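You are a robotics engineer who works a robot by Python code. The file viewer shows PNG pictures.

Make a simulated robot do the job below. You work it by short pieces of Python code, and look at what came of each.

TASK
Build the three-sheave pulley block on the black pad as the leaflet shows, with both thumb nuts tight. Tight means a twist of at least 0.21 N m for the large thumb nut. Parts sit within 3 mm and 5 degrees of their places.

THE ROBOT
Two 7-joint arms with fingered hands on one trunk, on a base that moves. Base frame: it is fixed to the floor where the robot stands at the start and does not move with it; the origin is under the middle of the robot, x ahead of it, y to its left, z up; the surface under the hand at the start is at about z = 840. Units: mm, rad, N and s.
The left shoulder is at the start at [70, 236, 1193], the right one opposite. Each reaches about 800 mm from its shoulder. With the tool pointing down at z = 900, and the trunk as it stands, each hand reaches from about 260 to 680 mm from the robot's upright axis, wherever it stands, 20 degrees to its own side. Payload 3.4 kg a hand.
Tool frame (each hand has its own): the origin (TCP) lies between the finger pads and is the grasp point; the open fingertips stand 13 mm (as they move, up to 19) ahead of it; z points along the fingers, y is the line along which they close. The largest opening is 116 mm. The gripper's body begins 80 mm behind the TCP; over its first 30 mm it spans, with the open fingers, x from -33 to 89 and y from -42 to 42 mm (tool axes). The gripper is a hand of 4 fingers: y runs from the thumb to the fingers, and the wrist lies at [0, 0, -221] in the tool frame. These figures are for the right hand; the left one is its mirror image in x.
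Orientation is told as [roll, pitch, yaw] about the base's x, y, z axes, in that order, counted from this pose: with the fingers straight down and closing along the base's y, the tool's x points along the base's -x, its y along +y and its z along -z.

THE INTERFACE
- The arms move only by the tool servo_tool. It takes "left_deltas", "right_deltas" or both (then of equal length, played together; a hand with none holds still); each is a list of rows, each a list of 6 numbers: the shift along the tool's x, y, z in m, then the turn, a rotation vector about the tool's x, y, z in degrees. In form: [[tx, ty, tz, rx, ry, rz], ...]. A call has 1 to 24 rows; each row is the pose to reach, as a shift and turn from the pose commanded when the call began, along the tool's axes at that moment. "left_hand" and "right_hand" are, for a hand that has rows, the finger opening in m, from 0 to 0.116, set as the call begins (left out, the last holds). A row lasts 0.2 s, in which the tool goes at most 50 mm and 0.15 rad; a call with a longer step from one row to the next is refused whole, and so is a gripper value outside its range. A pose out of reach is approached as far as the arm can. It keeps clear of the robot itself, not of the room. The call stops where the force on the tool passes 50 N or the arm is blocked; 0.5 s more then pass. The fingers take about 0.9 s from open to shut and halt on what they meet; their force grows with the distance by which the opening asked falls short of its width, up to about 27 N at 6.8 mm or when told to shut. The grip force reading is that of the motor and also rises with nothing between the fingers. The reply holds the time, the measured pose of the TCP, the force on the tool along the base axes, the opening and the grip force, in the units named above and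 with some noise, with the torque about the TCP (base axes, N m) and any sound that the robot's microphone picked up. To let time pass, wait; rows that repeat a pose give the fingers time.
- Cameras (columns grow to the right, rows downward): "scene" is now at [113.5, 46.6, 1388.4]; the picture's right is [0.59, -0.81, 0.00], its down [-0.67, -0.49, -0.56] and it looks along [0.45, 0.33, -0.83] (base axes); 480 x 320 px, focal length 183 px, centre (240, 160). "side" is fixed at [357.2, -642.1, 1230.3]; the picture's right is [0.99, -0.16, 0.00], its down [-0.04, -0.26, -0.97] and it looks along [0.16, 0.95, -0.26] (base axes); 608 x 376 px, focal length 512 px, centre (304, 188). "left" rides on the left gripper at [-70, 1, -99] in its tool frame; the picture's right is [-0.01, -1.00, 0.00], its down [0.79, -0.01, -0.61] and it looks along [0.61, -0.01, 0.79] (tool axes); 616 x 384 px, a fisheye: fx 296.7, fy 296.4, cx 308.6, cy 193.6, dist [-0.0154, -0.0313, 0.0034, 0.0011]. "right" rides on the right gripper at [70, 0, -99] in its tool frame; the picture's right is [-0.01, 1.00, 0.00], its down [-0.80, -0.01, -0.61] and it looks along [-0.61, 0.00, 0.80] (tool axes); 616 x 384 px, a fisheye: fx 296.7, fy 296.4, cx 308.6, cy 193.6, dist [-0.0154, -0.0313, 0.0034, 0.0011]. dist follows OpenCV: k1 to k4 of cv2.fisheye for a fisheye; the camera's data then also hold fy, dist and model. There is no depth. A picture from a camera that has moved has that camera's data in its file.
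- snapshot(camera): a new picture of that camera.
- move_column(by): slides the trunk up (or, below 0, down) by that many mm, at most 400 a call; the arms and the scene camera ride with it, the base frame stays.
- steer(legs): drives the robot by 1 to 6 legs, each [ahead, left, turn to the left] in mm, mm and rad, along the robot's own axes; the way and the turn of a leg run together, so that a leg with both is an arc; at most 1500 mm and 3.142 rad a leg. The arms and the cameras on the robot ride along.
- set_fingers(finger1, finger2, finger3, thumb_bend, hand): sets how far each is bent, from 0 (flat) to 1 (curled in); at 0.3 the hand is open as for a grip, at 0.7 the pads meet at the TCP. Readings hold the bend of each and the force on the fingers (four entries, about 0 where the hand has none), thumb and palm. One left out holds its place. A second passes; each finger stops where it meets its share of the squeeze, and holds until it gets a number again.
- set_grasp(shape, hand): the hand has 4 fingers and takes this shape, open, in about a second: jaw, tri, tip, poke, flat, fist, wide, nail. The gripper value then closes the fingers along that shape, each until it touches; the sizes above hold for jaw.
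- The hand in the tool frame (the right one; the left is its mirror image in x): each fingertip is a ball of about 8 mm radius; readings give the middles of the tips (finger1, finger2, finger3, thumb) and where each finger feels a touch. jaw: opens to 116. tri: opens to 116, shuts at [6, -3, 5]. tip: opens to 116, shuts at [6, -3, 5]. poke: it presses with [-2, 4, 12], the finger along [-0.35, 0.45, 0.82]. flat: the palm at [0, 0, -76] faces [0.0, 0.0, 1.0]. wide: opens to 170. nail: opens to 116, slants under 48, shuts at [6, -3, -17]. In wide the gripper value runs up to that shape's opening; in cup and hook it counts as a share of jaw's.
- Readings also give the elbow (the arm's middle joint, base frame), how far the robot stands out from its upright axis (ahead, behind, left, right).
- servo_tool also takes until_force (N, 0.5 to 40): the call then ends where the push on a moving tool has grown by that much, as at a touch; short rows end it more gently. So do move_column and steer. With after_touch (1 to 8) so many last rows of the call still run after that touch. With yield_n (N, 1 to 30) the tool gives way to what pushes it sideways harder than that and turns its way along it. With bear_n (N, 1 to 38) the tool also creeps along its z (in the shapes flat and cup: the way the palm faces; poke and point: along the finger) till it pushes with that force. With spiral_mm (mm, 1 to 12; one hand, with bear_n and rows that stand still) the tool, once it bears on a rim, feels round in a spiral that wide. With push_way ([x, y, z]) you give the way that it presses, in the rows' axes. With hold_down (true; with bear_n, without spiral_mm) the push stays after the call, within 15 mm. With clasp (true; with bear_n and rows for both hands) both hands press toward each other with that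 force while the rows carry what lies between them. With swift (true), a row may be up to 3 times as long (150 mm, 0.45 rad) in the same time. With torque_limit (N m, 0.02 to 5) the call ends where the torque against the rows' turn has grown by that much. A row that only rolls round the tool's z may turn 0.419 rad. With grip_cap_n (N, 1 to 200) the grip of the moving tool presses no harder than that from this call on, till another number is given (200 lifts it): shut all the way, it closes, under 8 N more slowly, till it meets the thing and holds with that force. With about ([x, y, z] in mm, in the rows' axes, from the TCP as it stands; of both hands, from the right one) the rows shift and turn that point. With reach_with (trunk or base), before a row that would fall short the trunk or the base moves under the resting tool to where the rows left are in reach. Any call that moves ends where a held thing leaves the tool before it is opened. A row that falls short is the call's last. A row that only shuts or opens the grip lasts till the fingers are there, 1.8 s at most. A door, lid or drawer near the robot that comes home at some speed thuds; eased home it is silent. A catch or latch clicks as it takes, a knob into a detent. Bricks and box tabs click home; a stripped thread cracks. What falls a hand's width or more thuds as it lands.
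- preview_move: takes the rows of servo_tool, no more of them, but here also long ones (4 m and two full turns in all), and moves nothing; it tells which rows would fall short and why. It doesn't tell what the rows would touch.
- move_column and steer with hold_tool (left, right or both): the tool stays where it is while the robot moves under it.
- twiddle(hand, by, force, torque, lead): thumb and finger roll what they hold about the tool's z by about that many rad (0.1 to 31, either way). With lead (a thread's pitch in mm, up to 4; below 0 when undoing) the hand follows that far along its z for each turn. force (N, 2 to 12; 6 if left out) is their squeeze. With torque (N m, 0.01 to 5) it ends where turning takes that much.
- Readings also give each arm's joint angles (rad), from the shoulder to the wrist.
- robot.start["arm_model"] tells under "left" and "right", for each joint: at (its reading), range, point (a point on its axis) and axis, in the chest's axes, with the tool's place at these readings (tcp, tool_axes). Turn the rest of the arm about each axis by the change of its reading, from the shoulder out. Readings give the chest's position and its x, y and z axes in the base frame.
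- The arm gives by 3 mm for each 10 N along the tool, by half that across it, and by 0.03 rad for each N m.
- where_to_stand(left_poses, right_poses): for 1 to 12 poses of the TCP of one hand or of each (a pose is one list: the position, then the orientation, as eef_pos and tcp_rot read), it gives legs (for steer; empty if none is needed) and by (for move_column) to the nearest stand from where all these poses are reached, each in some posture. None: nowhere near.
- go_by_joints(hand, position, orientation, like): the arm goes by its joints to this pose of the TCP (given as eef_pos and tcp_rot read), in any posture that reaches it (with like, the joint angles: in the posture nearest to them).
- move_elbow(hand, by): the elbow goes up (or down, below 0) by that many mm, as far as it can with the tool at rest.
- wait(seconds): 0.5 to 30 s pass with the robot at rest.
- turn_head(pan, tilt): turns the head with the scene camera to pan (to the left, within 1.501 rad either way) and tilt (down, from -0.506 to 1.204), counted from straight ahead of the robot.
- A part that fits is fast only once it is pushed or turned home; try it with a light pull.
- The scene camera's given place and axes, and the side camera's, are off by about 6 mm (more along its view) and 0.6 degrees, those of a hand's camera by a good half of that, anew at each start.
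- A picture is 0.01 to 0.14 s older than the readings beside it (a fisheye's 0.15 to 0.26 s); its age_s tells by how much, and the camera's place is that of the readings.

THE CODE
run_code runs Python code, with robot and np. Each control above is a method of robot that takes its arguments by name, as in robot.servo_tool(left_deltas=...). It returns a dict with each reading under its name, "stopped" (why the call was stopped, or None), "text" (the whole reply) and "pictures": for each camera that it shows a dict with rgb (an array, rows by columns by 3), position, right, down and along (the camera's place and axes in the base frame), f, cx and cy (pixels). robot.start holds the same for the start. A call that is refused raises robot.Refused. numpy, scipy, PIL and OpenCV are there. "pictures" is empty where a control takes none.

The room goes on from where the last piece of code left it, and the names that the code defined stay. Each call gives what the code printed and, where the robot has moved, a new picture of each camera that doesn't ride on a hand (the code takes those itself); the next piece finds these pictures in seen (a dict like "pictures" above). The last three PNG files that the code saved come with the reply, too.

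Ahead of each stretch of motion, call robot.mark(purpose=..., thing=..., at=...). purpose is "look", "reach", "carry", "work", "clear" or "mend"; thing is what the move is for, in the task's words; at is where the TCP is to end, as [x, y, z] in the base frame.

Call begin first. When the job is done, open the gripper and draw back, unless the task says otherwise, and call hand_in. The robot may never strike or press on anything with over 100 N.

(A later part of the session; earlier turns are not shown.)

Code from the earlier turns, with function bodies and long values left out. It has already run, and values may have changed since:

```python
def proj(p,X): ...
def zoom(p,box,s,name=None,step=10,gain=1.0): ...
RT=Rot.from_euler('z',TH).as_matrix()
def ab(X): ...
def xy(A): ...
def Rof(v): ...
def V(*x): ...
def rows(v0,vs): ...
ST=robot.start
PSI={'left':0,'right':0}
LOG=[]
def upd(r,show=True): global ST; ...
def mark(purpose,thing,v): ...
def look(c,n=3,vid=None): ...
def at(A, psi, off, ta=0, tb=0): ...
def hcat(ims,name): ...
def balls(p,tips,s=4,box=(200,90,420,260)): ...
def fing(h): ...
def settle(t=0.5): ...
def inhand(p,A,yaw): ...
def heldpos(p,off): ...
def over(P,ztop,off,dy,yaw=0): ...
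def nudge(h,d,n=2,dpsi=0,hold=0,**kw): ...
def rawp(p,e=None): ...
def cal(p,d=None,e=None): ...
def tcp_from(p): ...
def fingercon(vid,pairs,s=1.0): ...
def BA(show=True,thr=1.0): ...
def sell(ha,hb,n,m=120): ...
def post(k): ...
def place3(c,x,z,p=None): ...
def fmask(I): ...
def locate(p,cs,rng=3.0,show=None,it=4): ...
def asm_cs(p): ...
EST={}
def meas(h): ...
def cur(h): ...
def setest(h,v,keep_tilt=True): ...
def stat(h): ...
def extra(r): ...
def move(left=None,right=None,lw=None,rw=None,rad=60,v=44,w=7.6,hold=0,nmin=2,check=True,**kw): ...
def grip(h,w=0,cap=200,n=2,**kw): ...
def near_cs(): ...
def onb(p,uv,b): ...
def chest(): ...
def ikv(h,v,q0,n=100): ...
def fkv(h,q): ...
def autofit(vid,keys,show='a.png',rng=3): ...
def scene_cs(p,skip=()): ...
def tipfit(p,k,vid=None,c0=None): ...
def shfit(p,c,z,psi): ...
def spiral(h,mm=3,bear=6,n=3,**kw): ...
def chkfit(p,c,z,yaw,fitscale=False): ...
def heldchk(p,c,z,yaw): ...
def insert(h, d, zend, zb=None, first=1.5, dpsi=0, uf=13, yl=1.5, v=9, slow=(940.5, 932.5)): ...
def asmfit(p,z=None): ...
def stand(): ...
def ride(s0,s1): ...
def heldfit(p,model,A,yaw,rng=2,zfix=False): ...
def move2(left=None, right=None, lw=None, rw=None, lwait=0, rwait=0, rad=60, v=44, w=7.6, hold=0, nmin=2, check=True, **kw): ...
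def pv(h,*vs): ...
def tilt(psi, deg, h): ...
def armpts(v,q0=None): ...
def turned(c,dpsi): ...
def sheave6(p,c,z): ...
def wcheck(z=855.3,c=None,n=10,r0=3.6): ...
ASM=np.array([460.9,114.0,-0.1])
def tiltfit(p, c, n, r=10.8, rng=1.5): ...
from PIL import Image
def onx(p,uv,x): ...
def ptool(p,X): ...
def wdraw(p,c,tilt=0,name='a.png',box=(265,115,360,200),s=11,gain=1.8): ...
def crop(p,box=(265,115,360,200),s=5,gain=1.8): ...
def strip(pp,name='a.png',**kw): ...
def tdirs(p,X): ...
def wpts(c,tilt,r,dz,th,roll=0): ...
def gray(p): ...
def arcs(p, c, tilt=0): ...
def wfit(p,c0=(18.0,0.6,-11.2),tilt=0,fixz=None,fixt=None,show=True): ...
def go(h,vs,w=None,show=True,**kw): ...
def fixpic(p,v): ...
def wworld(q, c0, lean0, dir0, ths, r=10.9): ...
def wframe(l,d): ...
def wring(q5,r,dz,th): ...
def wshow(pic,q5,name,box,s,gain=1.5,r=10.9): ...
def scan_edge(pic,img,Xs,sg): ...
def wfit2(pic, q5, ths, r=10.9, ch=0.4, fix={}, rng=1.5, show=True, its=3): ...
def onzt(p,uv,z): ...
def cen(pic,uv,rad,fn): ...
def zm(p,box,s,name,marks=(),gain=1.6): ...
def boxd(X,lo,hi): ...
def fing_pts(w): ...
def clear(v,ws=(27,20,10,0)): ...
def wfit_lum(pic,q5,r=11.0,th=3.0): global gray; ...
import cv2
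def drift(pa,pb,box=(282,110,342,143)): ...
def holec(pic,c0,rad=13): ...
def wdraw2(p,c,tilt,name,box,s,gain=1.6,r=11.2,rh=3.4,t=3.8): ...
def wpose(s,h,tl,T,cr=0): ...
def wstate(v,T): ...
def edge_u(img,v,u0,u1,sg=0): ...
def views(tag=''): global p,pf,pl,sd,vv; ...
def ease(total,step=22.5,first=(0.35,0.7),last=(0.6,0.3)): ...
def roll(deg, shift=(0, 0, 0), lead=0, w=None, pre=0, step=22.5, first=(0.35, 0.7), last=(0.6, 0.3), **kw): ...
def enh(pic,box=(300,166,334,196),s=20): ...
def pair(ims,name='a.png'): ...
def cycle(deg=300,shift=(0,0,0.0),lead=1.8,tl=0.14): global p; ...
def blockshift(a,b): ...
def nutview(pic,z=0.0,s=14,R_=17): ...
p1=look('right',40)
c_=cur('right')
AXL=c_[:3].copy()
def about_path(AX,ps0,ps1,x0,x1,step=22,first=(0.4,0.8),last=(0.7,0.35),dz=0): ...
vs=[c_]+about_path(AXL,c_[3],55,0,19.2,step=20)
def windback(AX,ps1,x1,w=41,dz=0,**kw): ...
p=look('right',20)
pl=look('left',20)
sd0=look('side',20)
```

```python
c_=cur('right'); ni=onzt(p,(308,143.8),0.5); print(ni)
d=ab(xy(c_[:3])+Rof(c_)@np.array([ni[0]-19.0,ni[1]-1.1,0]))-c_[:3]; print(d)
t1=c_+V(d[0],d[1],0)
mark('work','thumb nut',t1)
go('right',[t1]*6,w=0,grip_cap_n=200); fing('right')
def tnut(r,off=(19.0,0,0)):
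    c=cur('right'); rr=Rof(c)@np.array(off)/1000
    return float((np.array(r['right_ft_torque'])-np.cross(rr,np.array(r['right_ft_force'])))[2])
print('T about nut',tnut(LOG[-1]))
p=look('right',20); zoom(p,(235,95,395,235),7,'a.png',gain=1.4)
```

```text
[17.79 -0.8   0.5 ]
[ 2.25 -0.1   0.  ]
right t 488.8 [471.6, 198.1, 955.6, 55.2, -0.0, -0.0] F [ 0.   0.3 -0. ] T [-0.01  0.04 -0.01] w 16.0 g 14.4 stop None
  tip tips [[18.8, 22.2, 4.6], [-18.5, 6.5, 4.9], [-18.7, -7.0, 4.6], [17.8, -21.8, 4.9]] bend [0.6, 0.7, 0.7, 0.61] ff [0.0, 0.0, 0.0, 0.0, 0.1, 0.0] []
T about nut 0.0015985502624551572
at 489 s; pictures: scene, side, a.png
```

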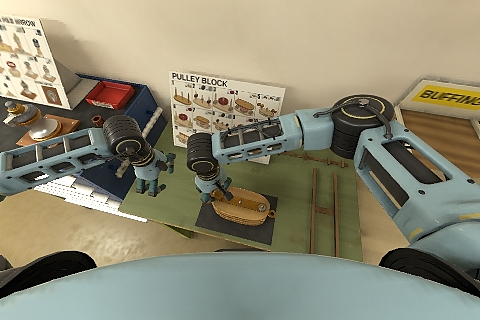

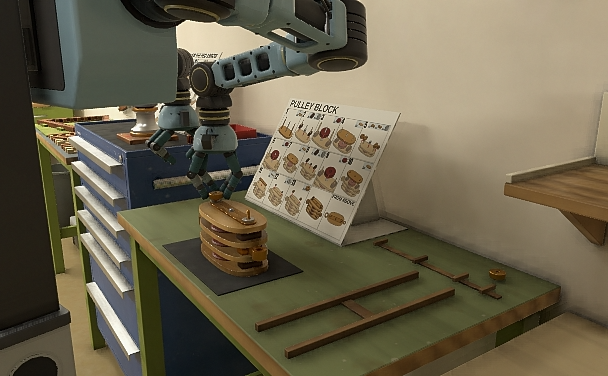

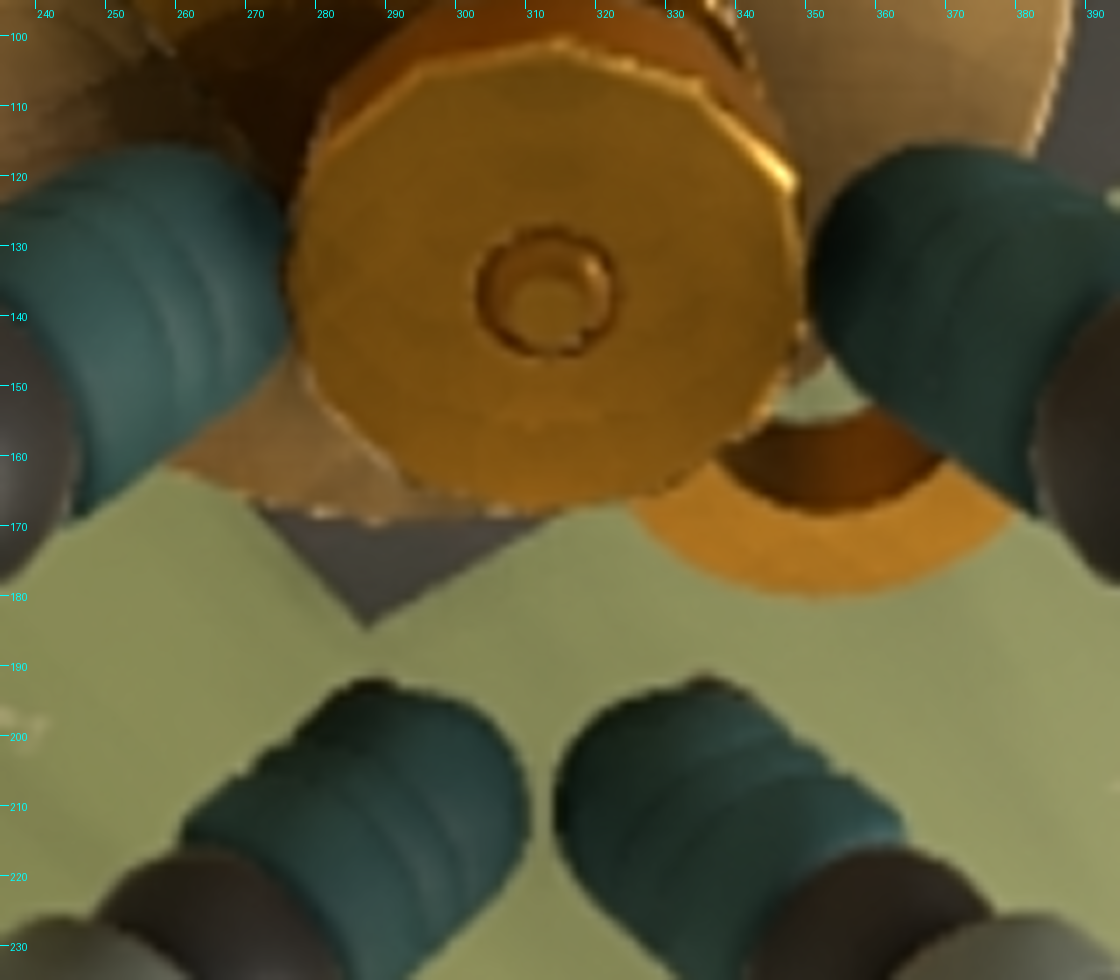

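```python
def tighten(deg,tl,off=(20.3,0,0),pre=4,step=3.5,**kw):
    c0=cur('right'); an=ease(deg,step,(0.6,),(0.8,))
    R_=[[0,0,0,0,0,0.0]]*pre+[[0,0,0,0,0,float(a)] for a in an]
    y0=LOG[-1]['right_tcp_rot'][2]
    r=robot.servo_tool(right_deltas=R_,right_hand=0.0,about=list(off),torque_limit=tl,**kw); upd(r,False)
    dy=np.degrees((y0-r['right_tcp_rot'][2]+np.pi)%(2*np.pi)-np.pi)
    if r['stopped']: print('STOPPED',r['stopped']); turned=dy
    else: turned=deg
    AX=ab(xy(c0[:3])+Rof(c0)@np.array(off)); EST['right']=at(AX,c0[3]-turned,np.array(off)); PSI['right']=c0[3]-turned
    stat('right'); fing('right'); print('  turned',round(dy,1),'T about nut',round(tnut(r,off),3))
    return r
mark('work','thumb nut',cur('right'))
p0=p
r=tighten(28,0.26)
p=look('right',20); sd=look('side',20)
print(blockshift(sd0,sd))
strip([p0,p],'a.png',box=(255,85,375,190),s=6,gain=1.4)
```

```text
right t 491.9 [480.6, 190.6, 955.6, 27.4, -0.1, 0.2] F [ 3.6  1.6 -0.2] T [ 0.   -0.01  0.16] w 14.0 g 26.9 stop None
  tip tips [[19.0, 16.8, 4.4], [-18.8, 5.2, 3.6], [-18.9, -4.7, 4.3], [17.9, -15.0, 3.6]] bend [0.64, 0.72, 0.72, 0.63] ff [22.1, 0.1, 0.0, 0.0, 22.7, 0.1] [('right_touch', [[18.9, 12.6, 4.2], None, None, [21.1, -11.8, 2.9]])]
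  turned 27.7 T about nut 0.156
[('left end', 0.849, [-0.5099999904632568, 0.8299999833106995]), ('right end', 0.91, [-0.4699999988079071, 0.699999988079071])]
at 492 s; pictures: scene, side, a.png
```

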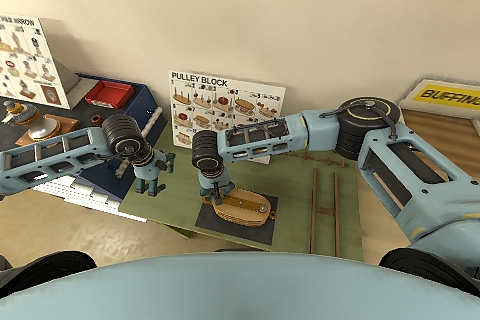

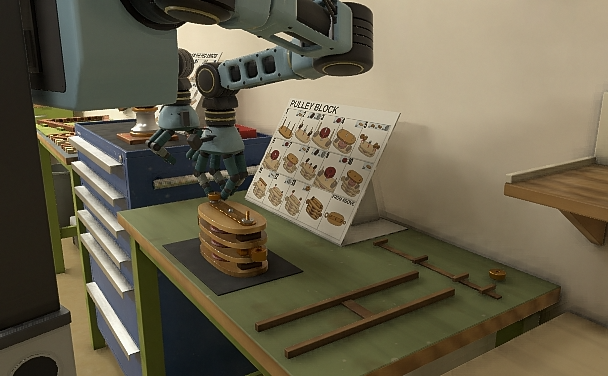

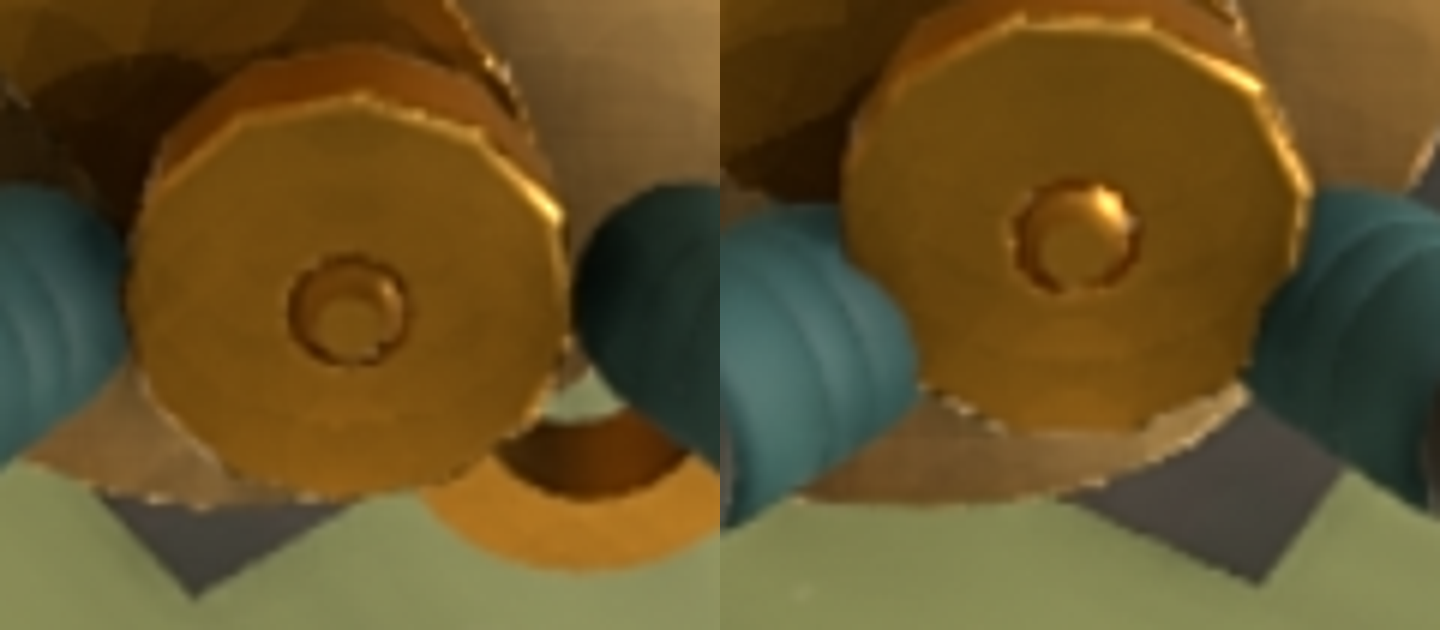

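```python
c_=cur('right'); AX=ab(xy(c_[:3])+Rof(c_)@np.array([20.3,0,0])); print(AX,AXL)
vs=[c_]+about_path(AX,c_[3],112,20.3,19.2,step=8.3,first=(0.5,),last=(0.7,0.35))
mark('work','thumb nut',vs[-1])
r=go('right',vs,w=38)
fing('right')
p=look('right',20); zoom(p,(235,85,395,225),7,'a.png',gain=1.4)
sd=look('side',20); print(blockshift(sd0,sd)); zoom(sd,(170,170,300,290),7,'b.png',gain=1.5)
pl=look('left',20); zoom(pl,(272,288,342,358),12,'c.png',gain=1.5)
```

```text
[462.82 182.82 952.49] [461.2  183.82 952.19]
right t 495.8 [454.3, 198.1, 953.9, 112.1, -0.1, -0.0] F [ 0.6 -0.7 -1. ] T [-0.02 -0.01 -0.03] w 38.1 g 0.0 stop None
  tip tips [[18.7, 27.6, 5.4], [-18.8, 27.1, 4.6], [-19.8, -27.0, 5.4], [18.6, -27.1, 4.5]] bend [0.57, 0.57, 0.57, 0.57] ff [0.0, 0.0, 0.0, 0.1, 0.0, 0.1] []
[('left end', 0.884, [-0.7400000095367432, 0.9900000095367432]), ('right end', 0.926, [-0.6700000166893005, 0.8399999737739563])]
at 496 s; pictures: scene, side, a.png, b.png, c.png
```

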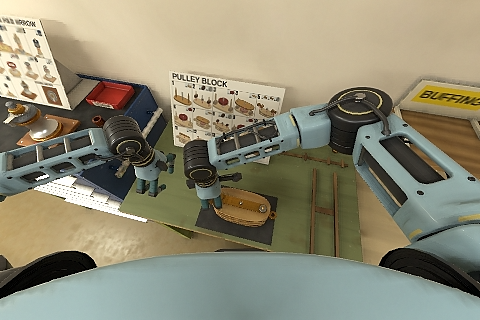

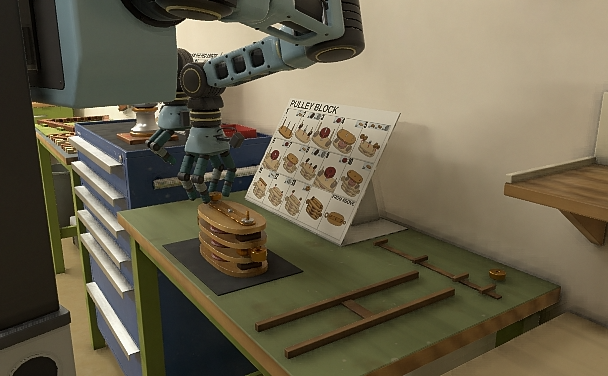

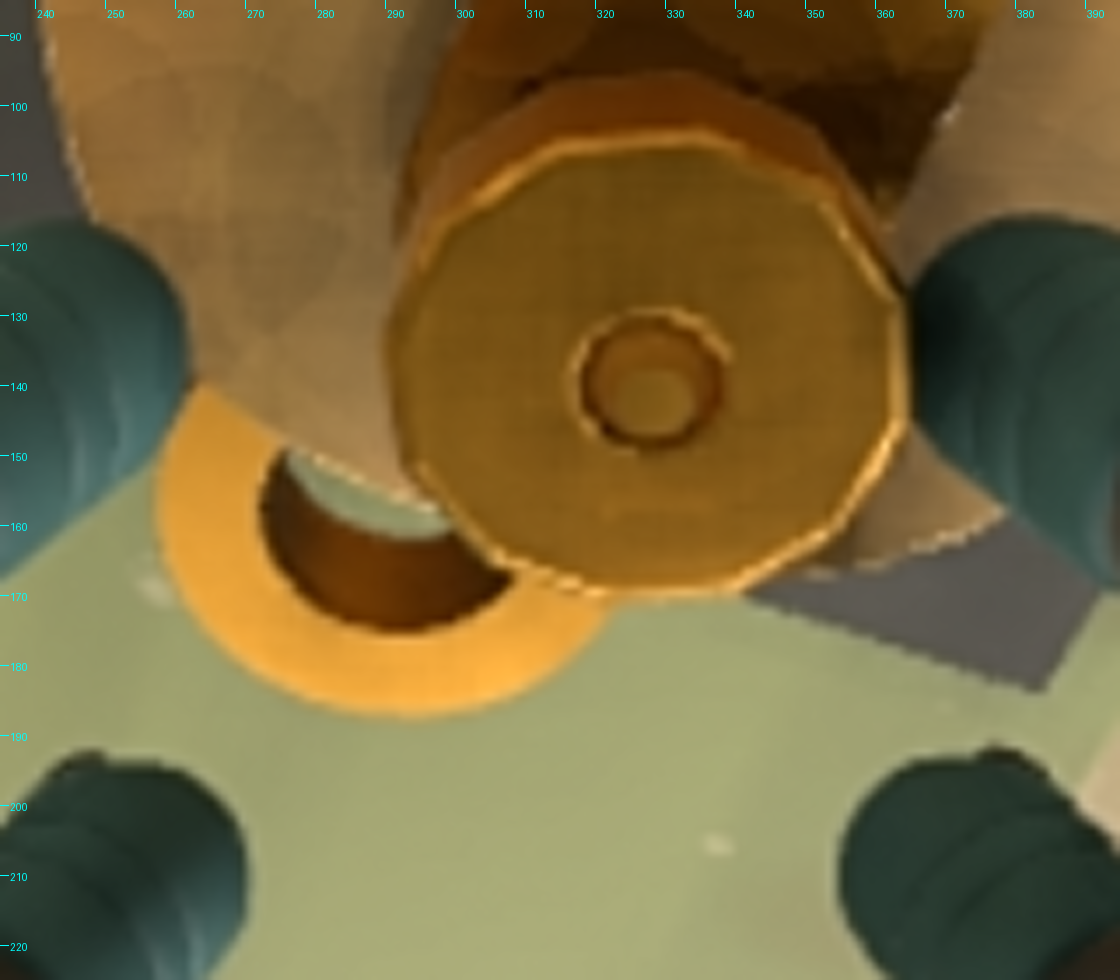

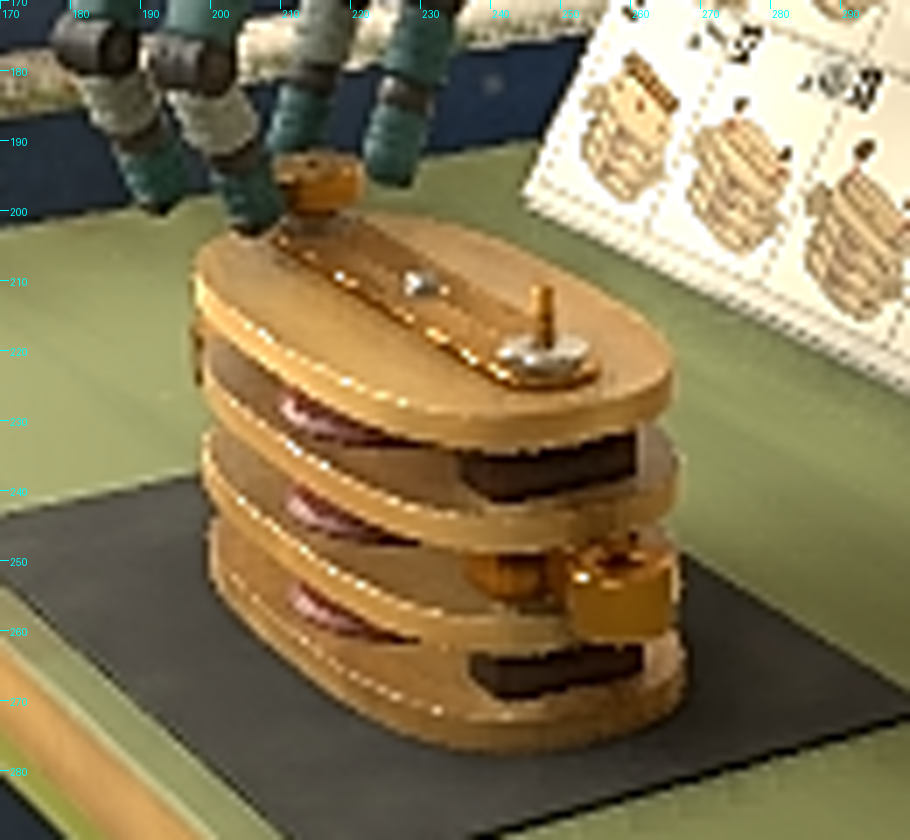

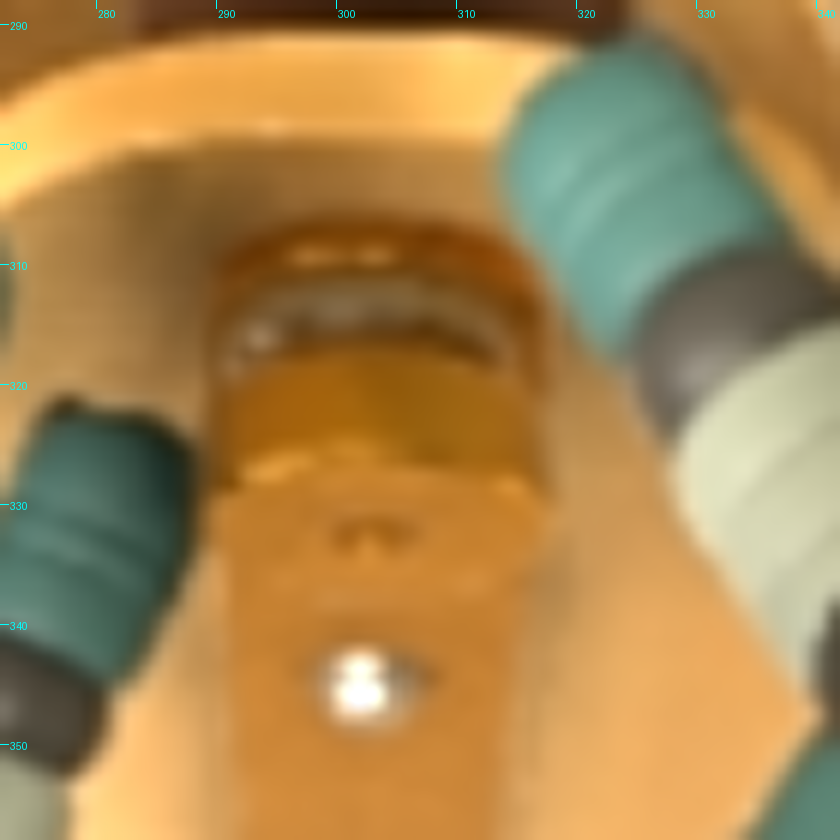

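```python
c_=cur('right'); ni=onzt(p,(327.5,139.3),-1.0); print(ni)
d=ab(xy(c_[:3])+Rof(c_)@np.array([ni[0]-19.0,ni[1]-1.1,-1.8]))-c_[:3]; print(d)
t1=c_+V(*d)
mark('work','thumb nut',t1)
go('right',[c_+V(*(d*0.8)),t1],show=True)
p=look('right',20); print(holec(p,(313,138),12))
zoom(p,(235,85,395,225),7,'a.png',gain=1.4)
```

```text
[20.42  6.42 -1.  ]
[-4.4  -3.31  1.8 ]
right t 496.4 [450.4, 194.8, 957.5, 112.2, -0.0, 0.1] F [-0.1  0.3  0.4] T [-0.    0.02 -0.01] w 38.1 g 0.1 stop None
(np.float64(314.29338154985476), np.float64(137.9192439862543), np.float64(37.02983970406903))
at 496 s; pictures: scene, side, a.png
```

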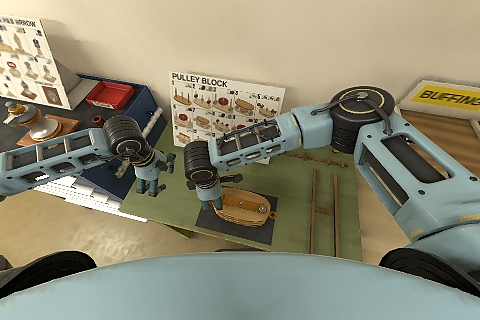

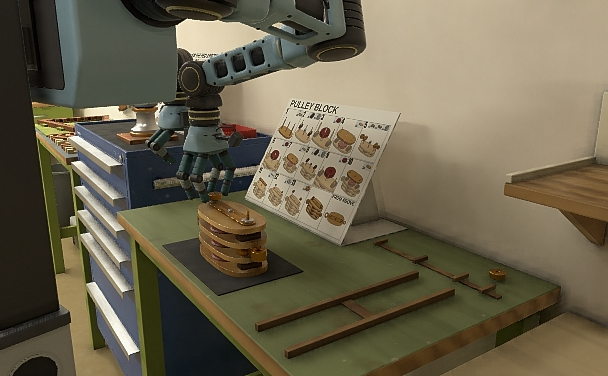

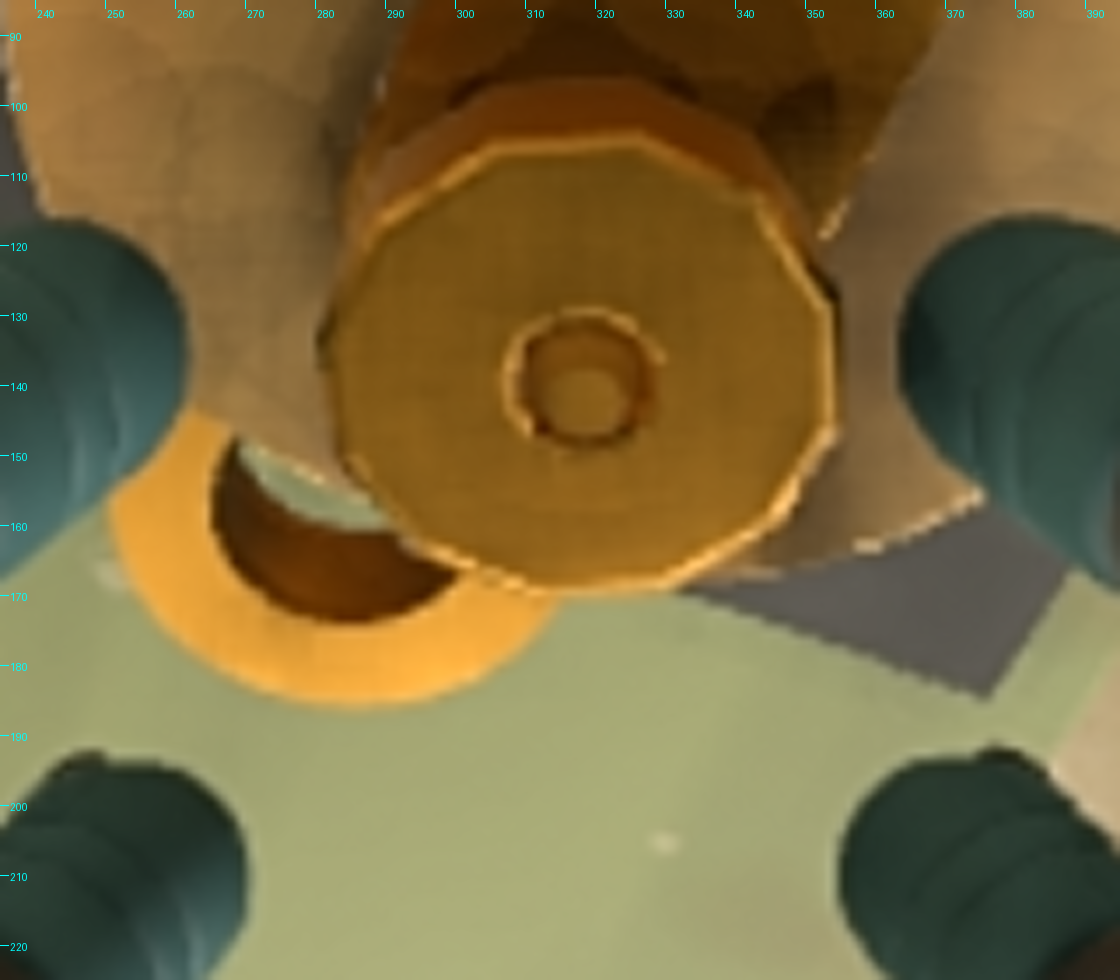

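```python
c_=cur('right'); p0=p; sd0=look('side',20)
go('right',[c_]*6,w=0,grip_cap_n=200); fing('right')
p0=look('right',10)
r=tighten(36,0.28,off=(19.0,1.5,0),pre=2,step=4.5,bear_n=10)
p=look('right',20); sd=look('side',20)
print(blockshift(sd0,sd))
strip([p0,p],'a.png',box=(255,85,375,190),s=6,gain=1.4)
```

```text
right t 498.5 [450.3, 195.8, 956.0, 112.1, -0.2, 0.0] F [-0.3 -0.1  0.2] T [ 0.03  0.11 -0.04] w 15.8 g 27.0 stop None
  tip tips [[18.5, 18.6, 5.5], [-18.4, 4.7, 3.0], [-18.3, -5.2, 3.5], [18.7, -17.2, 2.7]] bend [0.63, 0.72, 0.72, 0.62] ff [25.1, 0.0, 0.0, 0.0, 24.8, 0.1] [('right_touch', [[19.2, 13.0, 4.9], None, None, [18.9, -12.5, 2.5]])]
STOPPED stopped in row 10 (right hand): the torque grew by the amount asked; the commanded pose is now the measured one
right t 502.5 [460.8, 197.0, 954.5, 83.5, -0.4, -0.5] F [ 0.9 -0.5  2.7] T [-0.03  0.01  0.21] w 16.0 g 26.8 stop stopped in row 10 (right hand): the torque grew by the amount asked; the commanded pose is now the measured one
  tip tips [[18.6, 16.3, 3.4], [-18.4, 4.7, 3.0], [-18.3, -5.2, 3.5], [18.6, -16.9, 3.4]] bend [0.64, 0.72, 0.72, 0.62] ff [27.7, 0.0, 0.0, 0.0, 28.5, 0.1] [('right_touch', [[16.8, 13.1, 3.9], None, None, [19.4, -13.1, 3.3]])]
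  turned 28.6 T about nut 0.192
[('left end', 0.65, [-2.2200000286102295, 0.7200000286102295]), ('right end', 0.817, [-4.619999885559082, 1.0399999618530273])]
at 502 s; pictures: scene, side, a.png
```

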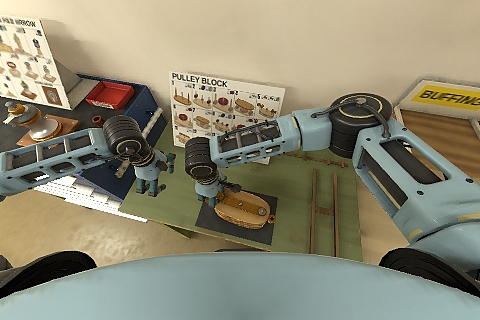

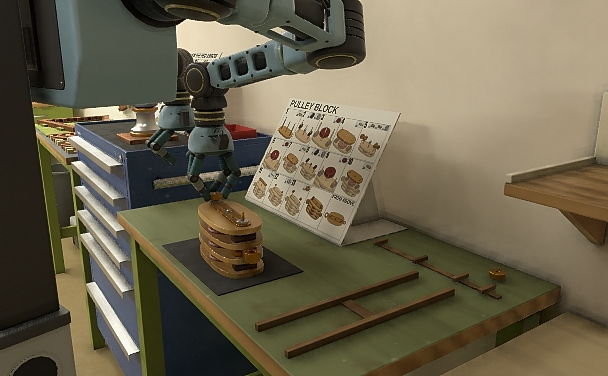

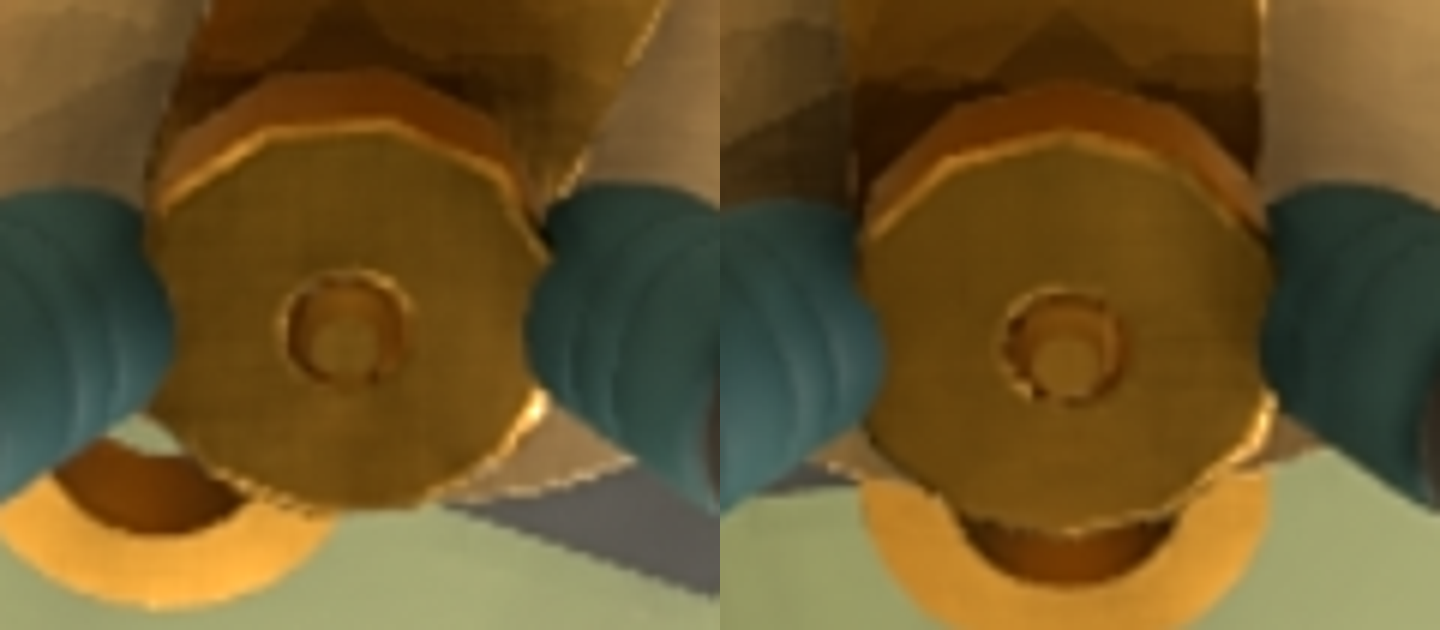

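```python
m=meas('right'); e=V(*m); EST['right']=e; PSI['right']=e[3]; c_=cur('right')
mark('clear','thumb nut',c_+V(0,0,30))
up_=V(c_[0],c_[1],c_[2]+32,c_[3]-3,0,0)
go('right',[c_+V(0,0,0.3),c_+V(0,0,10),V(*(c_[:3]+[0,0,24]),c_[3],0,0),up_],w=38)
p=look('right',16)
Image.fromarray(np.clip(gray(p)*1.2,0,255).astype('uint8')).resize((1232,768),Image.LANCZOS).save('a.png')
sd=look('side',20); zoom(sd,(170,170,300,290),7,'b.png',gain=1.5)
print(ASM); 
try: print(asmfit(p))
except Exception as ex: print(ex)
```

```text
right t 504.4 [460.1, 195.8, 986.2, 80.4, 0.0, 0.0] F [-0.  -0.1 -0.3] T [-0.02 -0.    0.  ] w 37.6 g 0.0 stop None
[460.9 114.   -0.1]
  cheek [450.13 117.9  -11.78] 0.98
[450.13 117.9  -11.78]
at 504 s; pictures: scene, side, a.png, b.png
```

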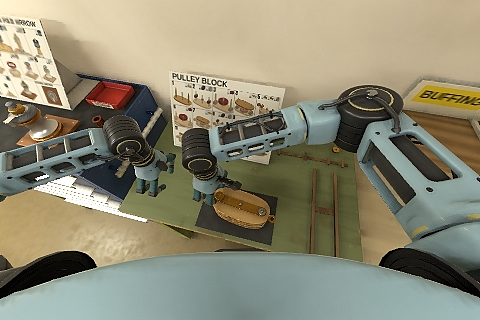

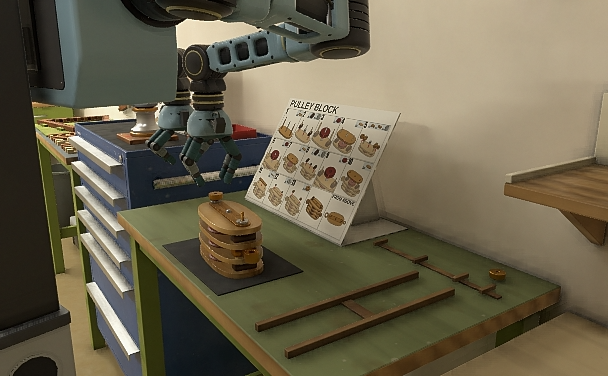

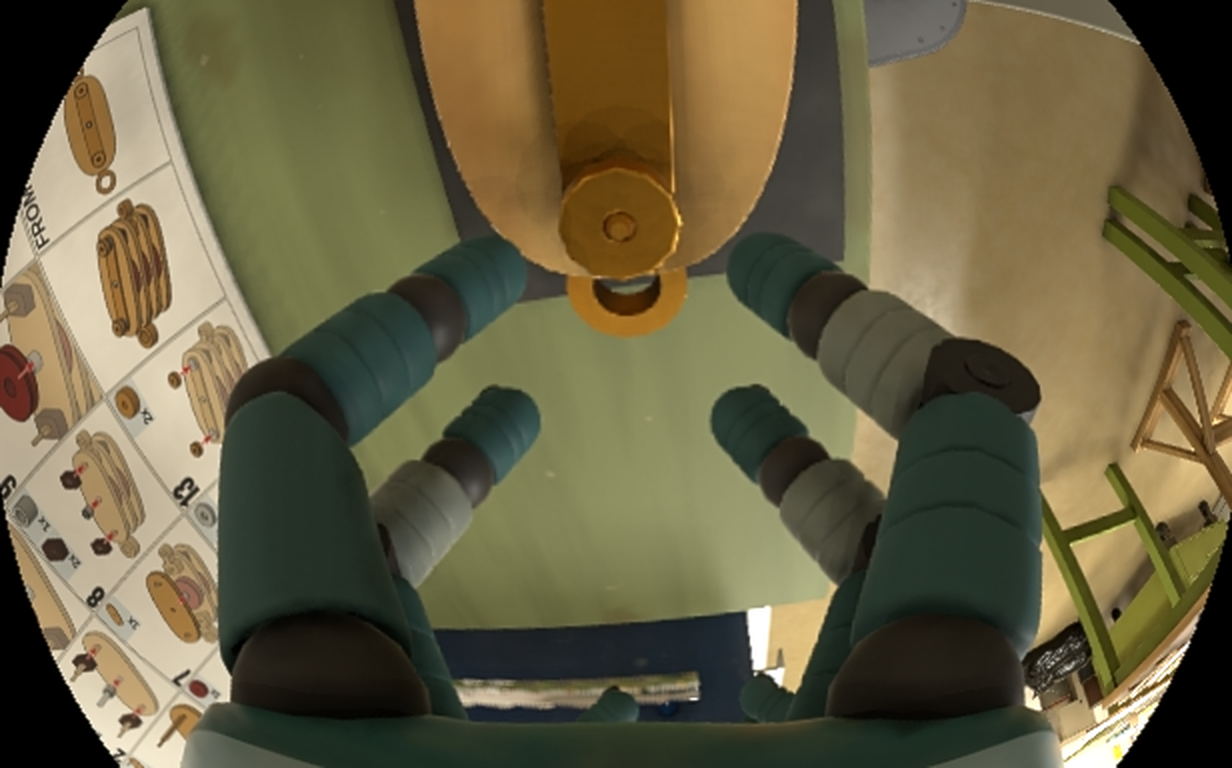

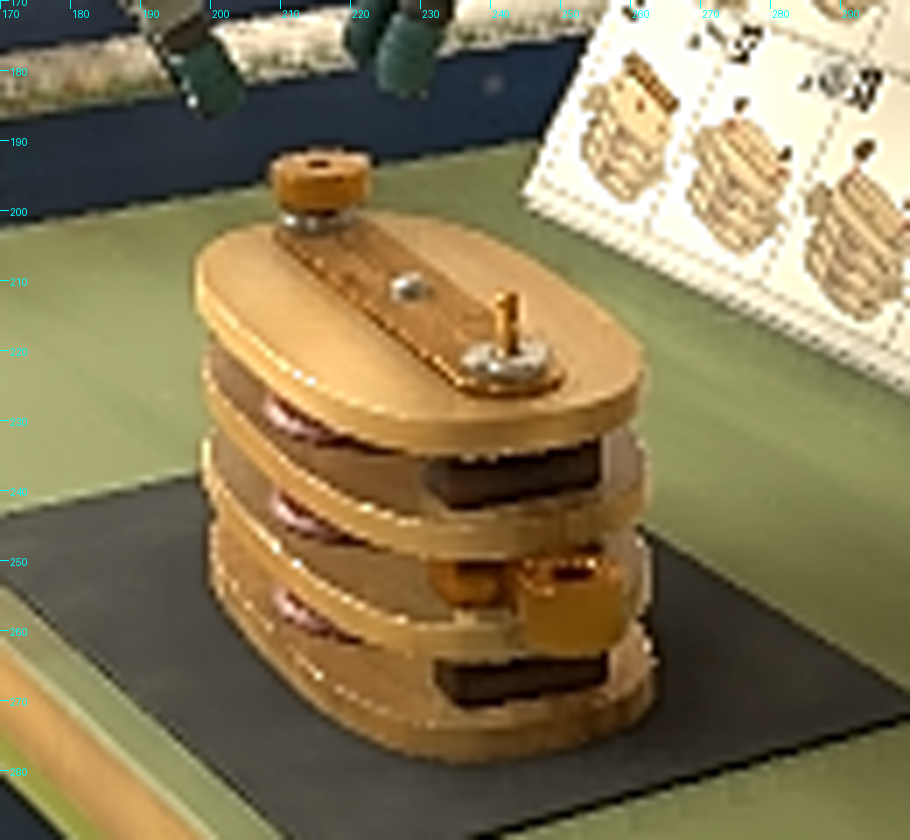

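```python
import inspect
sd=look('side',20); sc=look('scene',20); pr=look('right',12); pl=look('left',12)
zoom(sd,(150,130,400,300),4,'a.png',gain=1.4)
zoom(sc,(100,0,480,250),3,'b.png',gain=1.2,step=20)
zoom(pr,(0,0,616,384),2,'c.png',gain=1.3,step=50)
print(cur('right'),cur('left'))
```

```text
[460.75 197.01 986.5   80.5    0.     0.  ] [460.86 359.79 982.3   89.7    0.     0.  ]
at 504 s; pictures: a.png, b.png, c.png
```

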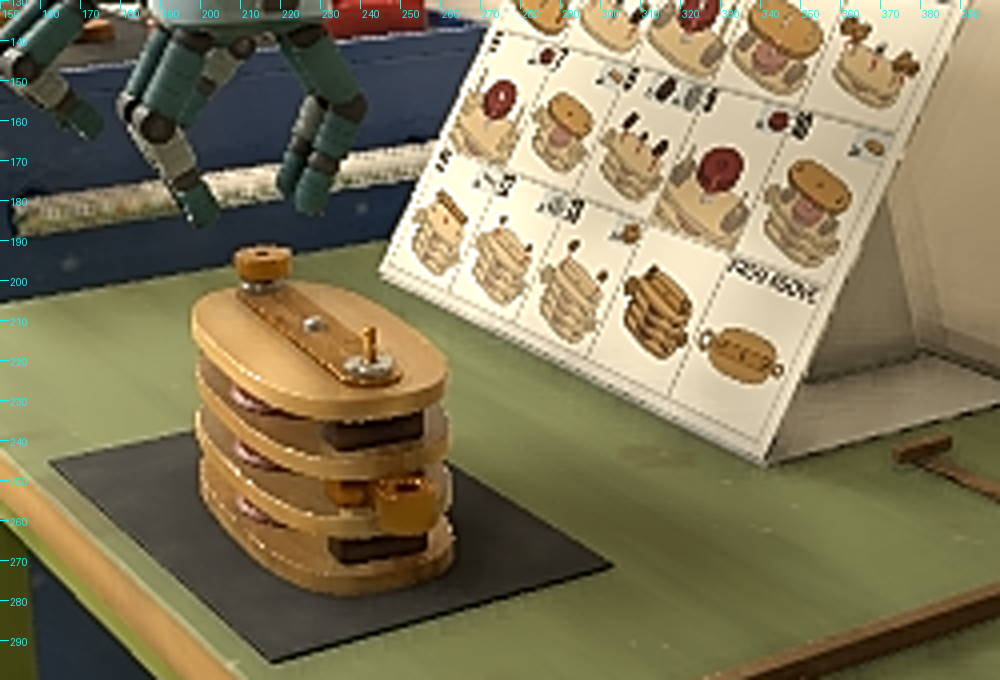

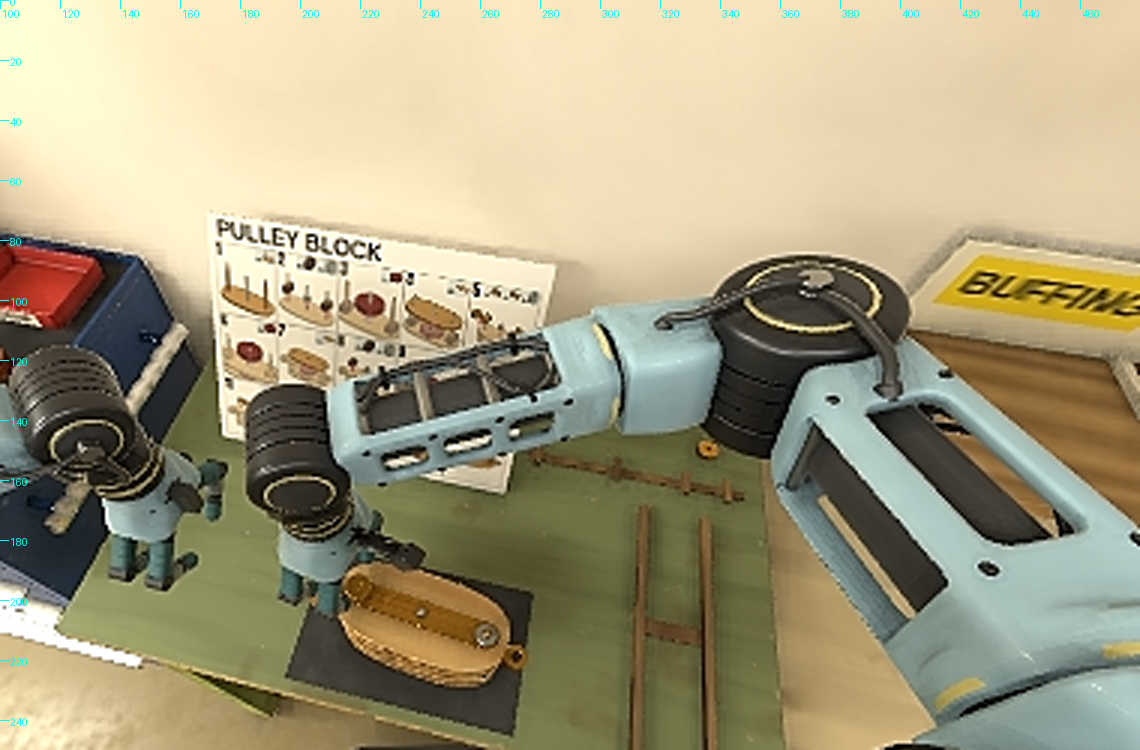

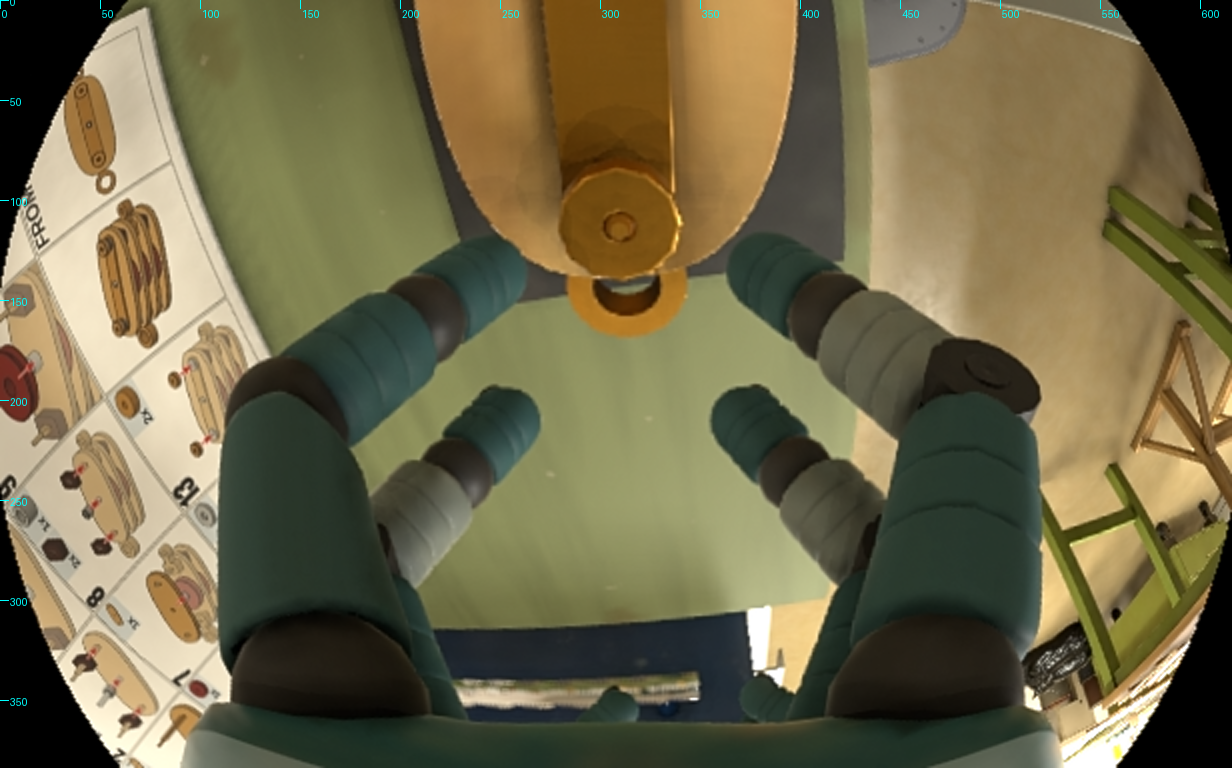

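```python
print(RT.round(3))
print(ab(ST['right_elbow']) if 'right_elbow' in ST else [k for k in ST])
pv('right',V(470,170,1015,75),V(700,-150,1000,15),V(804.6,-231.1,890,0),V(804.6,-231.1,854.5,0))
print(robot.preview_move(right_deltas=rows(cur('right'),[V(470,170,1015,75),V(700,-150,1000,15),V(804.6,-231.1,890,0),V(804.6,-231.1,854.5,0)]))['text'])
print(ST['right_joint angles'])
# nutF in the scene/side pics
for p_ in (sd,sc):
    print(proj(p_,xy([804.6,-231.1,853.4])))
zoom(sc,(320,135,350,165),20,'a.png',gain=1.2)
u=proj(sd,xy([804.6,-231.1,853.4]))
print(u)
# earlier log: where the right hand went near the first nut
for i,l in enumerate(LOG):
    if 'right_eef_pos' in l:
        q=ab(l['right_eef_pos'])
        if q[0]>700 and q[2]<900: print(i,l.get('clock'),q.round(1),np.round(l['right_tcp_rot'],2),l['right_width'],l.get('right_shape'),np.round(ab(l['right_elbow']),0) if 'right_elbow' in l else '')
```

```text
[[ 0.91 -0.42  0.  ]
 [ 0.42  0.91  0.  ]
 [ 0.    0.    1.  ]]
[ 550.53  -89.79 1270.  ]
[[805.0, -231.0, 854.0, 0.0, 0.0, 0.0]] every row is in reach
right fingertips at the last pose, as now bent (base frame): [[798.0, 142.0, 849.0], [833.0, 158.0, 850.0], [855.0, 109.0, 850.0], [822.0, 94.0, 849.0]]
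every row is in reach
right fingertips at the last pose, as now bent (base frame): [[798.0, 142.0, 849.0], [833.0, 158.0, 850.0], [855.0, 109.0, 850.0], [822.0, 94.0, 849.0]]
[1.412, 0.042, -1.778, 1.749, 1.37, -1.391, -0.988]
[495.29 271.16]
[338.11 148.21]
[495.29 271.16]
79 174.7 [ 801.2 -133.3  896.6] [-0.01  0.   -0.9 ] 53.2 tip [ 541. -289. 1158.]
80 176.6 [ 801.3 -131.2  852.3] [-0.01  0.   -0.87] 50.7 tip [ 543. -282. 1142.]
81 178.7 [ 801.9 -131.2  852.4] [-0.    0.   -0.87] 28.8 tip [ 543. -282. 1142.]
82 179.2 [ 801.9 -131.2  852.4] [-0.    0.   -0.87] 28.6 tip [ 543. -282. 1142.]
94 220.9 [808.7 -15.7 854.8] [0.  0.  0.7] 55.2 tip [ 563. -191. 1132.]
95 223.6 [806.2 -19.9 855.1] [0.   0.   0.69] 12.0 tip [ 560. -196. 1134.]
96 230.2 [806.2 -19.7 854.8] [0.   0.   0.69] 12.1 tip [ 562. -193. 1134.]
97 239.1 [806.2 -20.  855.1] [0.   0.   0.69] 12.1 tip [ 561. -195. 1134.]
101 269.2 [ 826.6 -292.1  867.5] [ 0.01 -0.49 -0.6 ] 34.0 tip [ 510. -335. 1145.]
102 270.6 [ 829.7 -289.9  863.6] [ 0.   -0.56 -0.54] 25.5 tip [ 506. -338. 1146.]
103 272.0 [ 828.8 -289.7  864.3] [ 0.   -0.56 -0.54] 8.5 tip [ 507. -338. 1145.]
104 272.5 [ 828.9 -289.6  864.2] [ 0.   -0.56 -0.54] 8.6 tip [ 507. -338. 1145.]
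117 309.8 [ 762.  -202.4  860.2] [ 0.   -0.14  0.43] 34.0 tip [ 520. -321. 1270.]
118 311.8 [ 761.4 -201.7  860. ] [-0.   -0.14  0.43] 12.5 tip [ 516. -319. 1269.]
119 313.1 [ 760.9 -202.2  868.3] [-0.   -0.14  0.43] 2.0 tip [ 516. -325. 1271.]
120 314.3 [ 760.5 -202.1  868.6] [-0.   -0.14  0.43] 0.0 tip [ 516. -325. 1271.]
139 356.0 [ 760.9 -259.1  889. ] [-0.   -0.11  0.43] 33.8 tip [ 496. -349. 1279.]
140 357.7 [ 761.3 -255.9  860.8] [-0.   -0.11  0.43] 27.1 tip [ 506. -339. 1264.]
141 359.5 [ 763.1 -256.   859.4] [-0.   -0.11  0.43] 12.6 tip [ 506. -339. 1264.]
142 360.3 [ 763.2 -256.4  859.7] [-0.   -0.11  0.43] 12.2 tip [ 506. -339. 1264.]
143 362.3 [ 763.2 -256.4  859.7] [-0.   -0.11  0.43] 12.2 tip [ 506. -339. 1264.]
144 363.6 [ 761.  -256.8  875.5] [-0.   -0.11  0.43] 12.2 tip [ 501. -343. 1274.]
173 411.0 [ 703.6 -186.2  848.2] [ 0.   -0.16  1.15] 24.3 nail [ 496. -354. 1270.]
174 411.8 [ 703. -181.  840.] [ 0.   -0.17  1.14] 20.9 nail [ 499. -349. 1264.]
175 413.6 [ 704.6 -181.3  836. ] [-0.   -0.17  1.14] 20.8 nail [ 497. -345. 1264.]
176 415.3 [ 703.  -181.1  835.1] [-0.   -0.17  1.14] 8.8 nail [ 497. -345. 1264.]
at 504 s; pictures: scene, side, a.png
```

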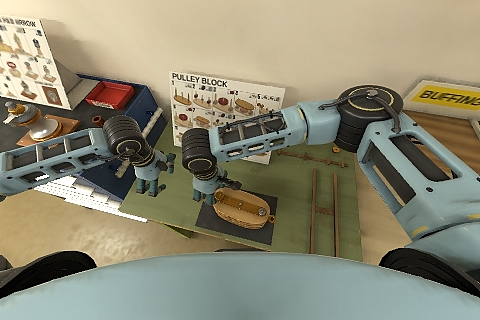

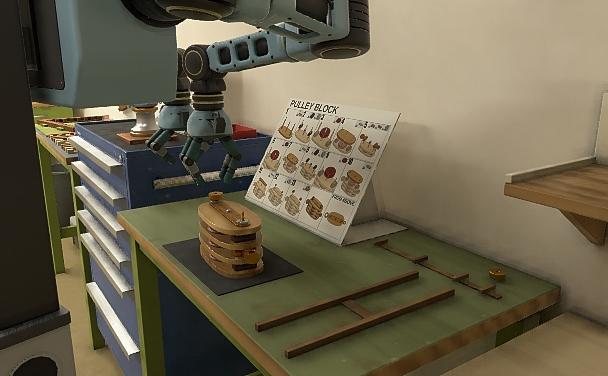

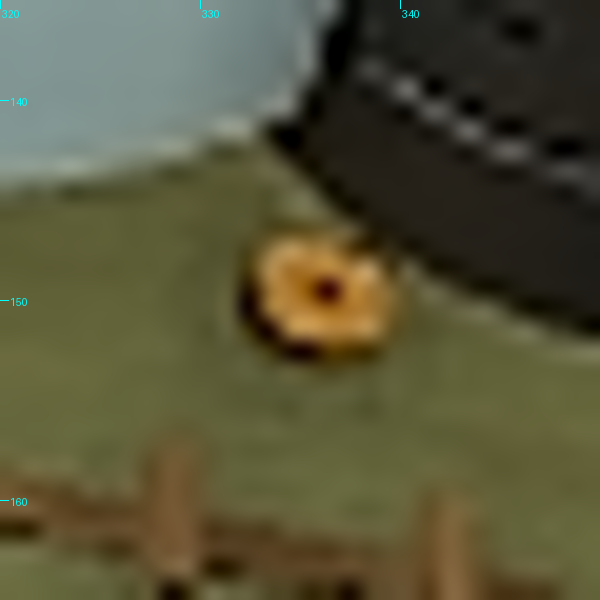

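```python
tgt=V(804.6,-231.1,884,0)
mark('reach','thumb nut',tgt)
r=move2(right=[V(478,160,1000,72),V(790,-222,965,3),tgt],rw=26,rad=70)
p=look('right',16)
zoom(p,(220,80,400,260),5,'a.png',gain=1.4)
print(proj(p,xy([804.6,-231.1,853.4])))
fing('right')
```

```text
right t 508.8 [805.7, -230.7, 886.2, -0.1, 0.1, 0.1] F [ 0.4  0.9 -0.7] T [0.01 0.   0.02] w 25.5 g 0.1 stop None
[309.03 144.4 ]
  tip tips [[18.8, 21.1, 5.3], [-19.2, 20.8, 4.5], [-18.8, -21.5, 5.4], [18.2, -21.0, 5.1]] bend [0.61, 0.61, 0.61, 0.61] ff [0.0, 0.1, 0.0, 0.0, 0.0, 0.0] []
at 509 s; pictures: scene, side, a.png
```

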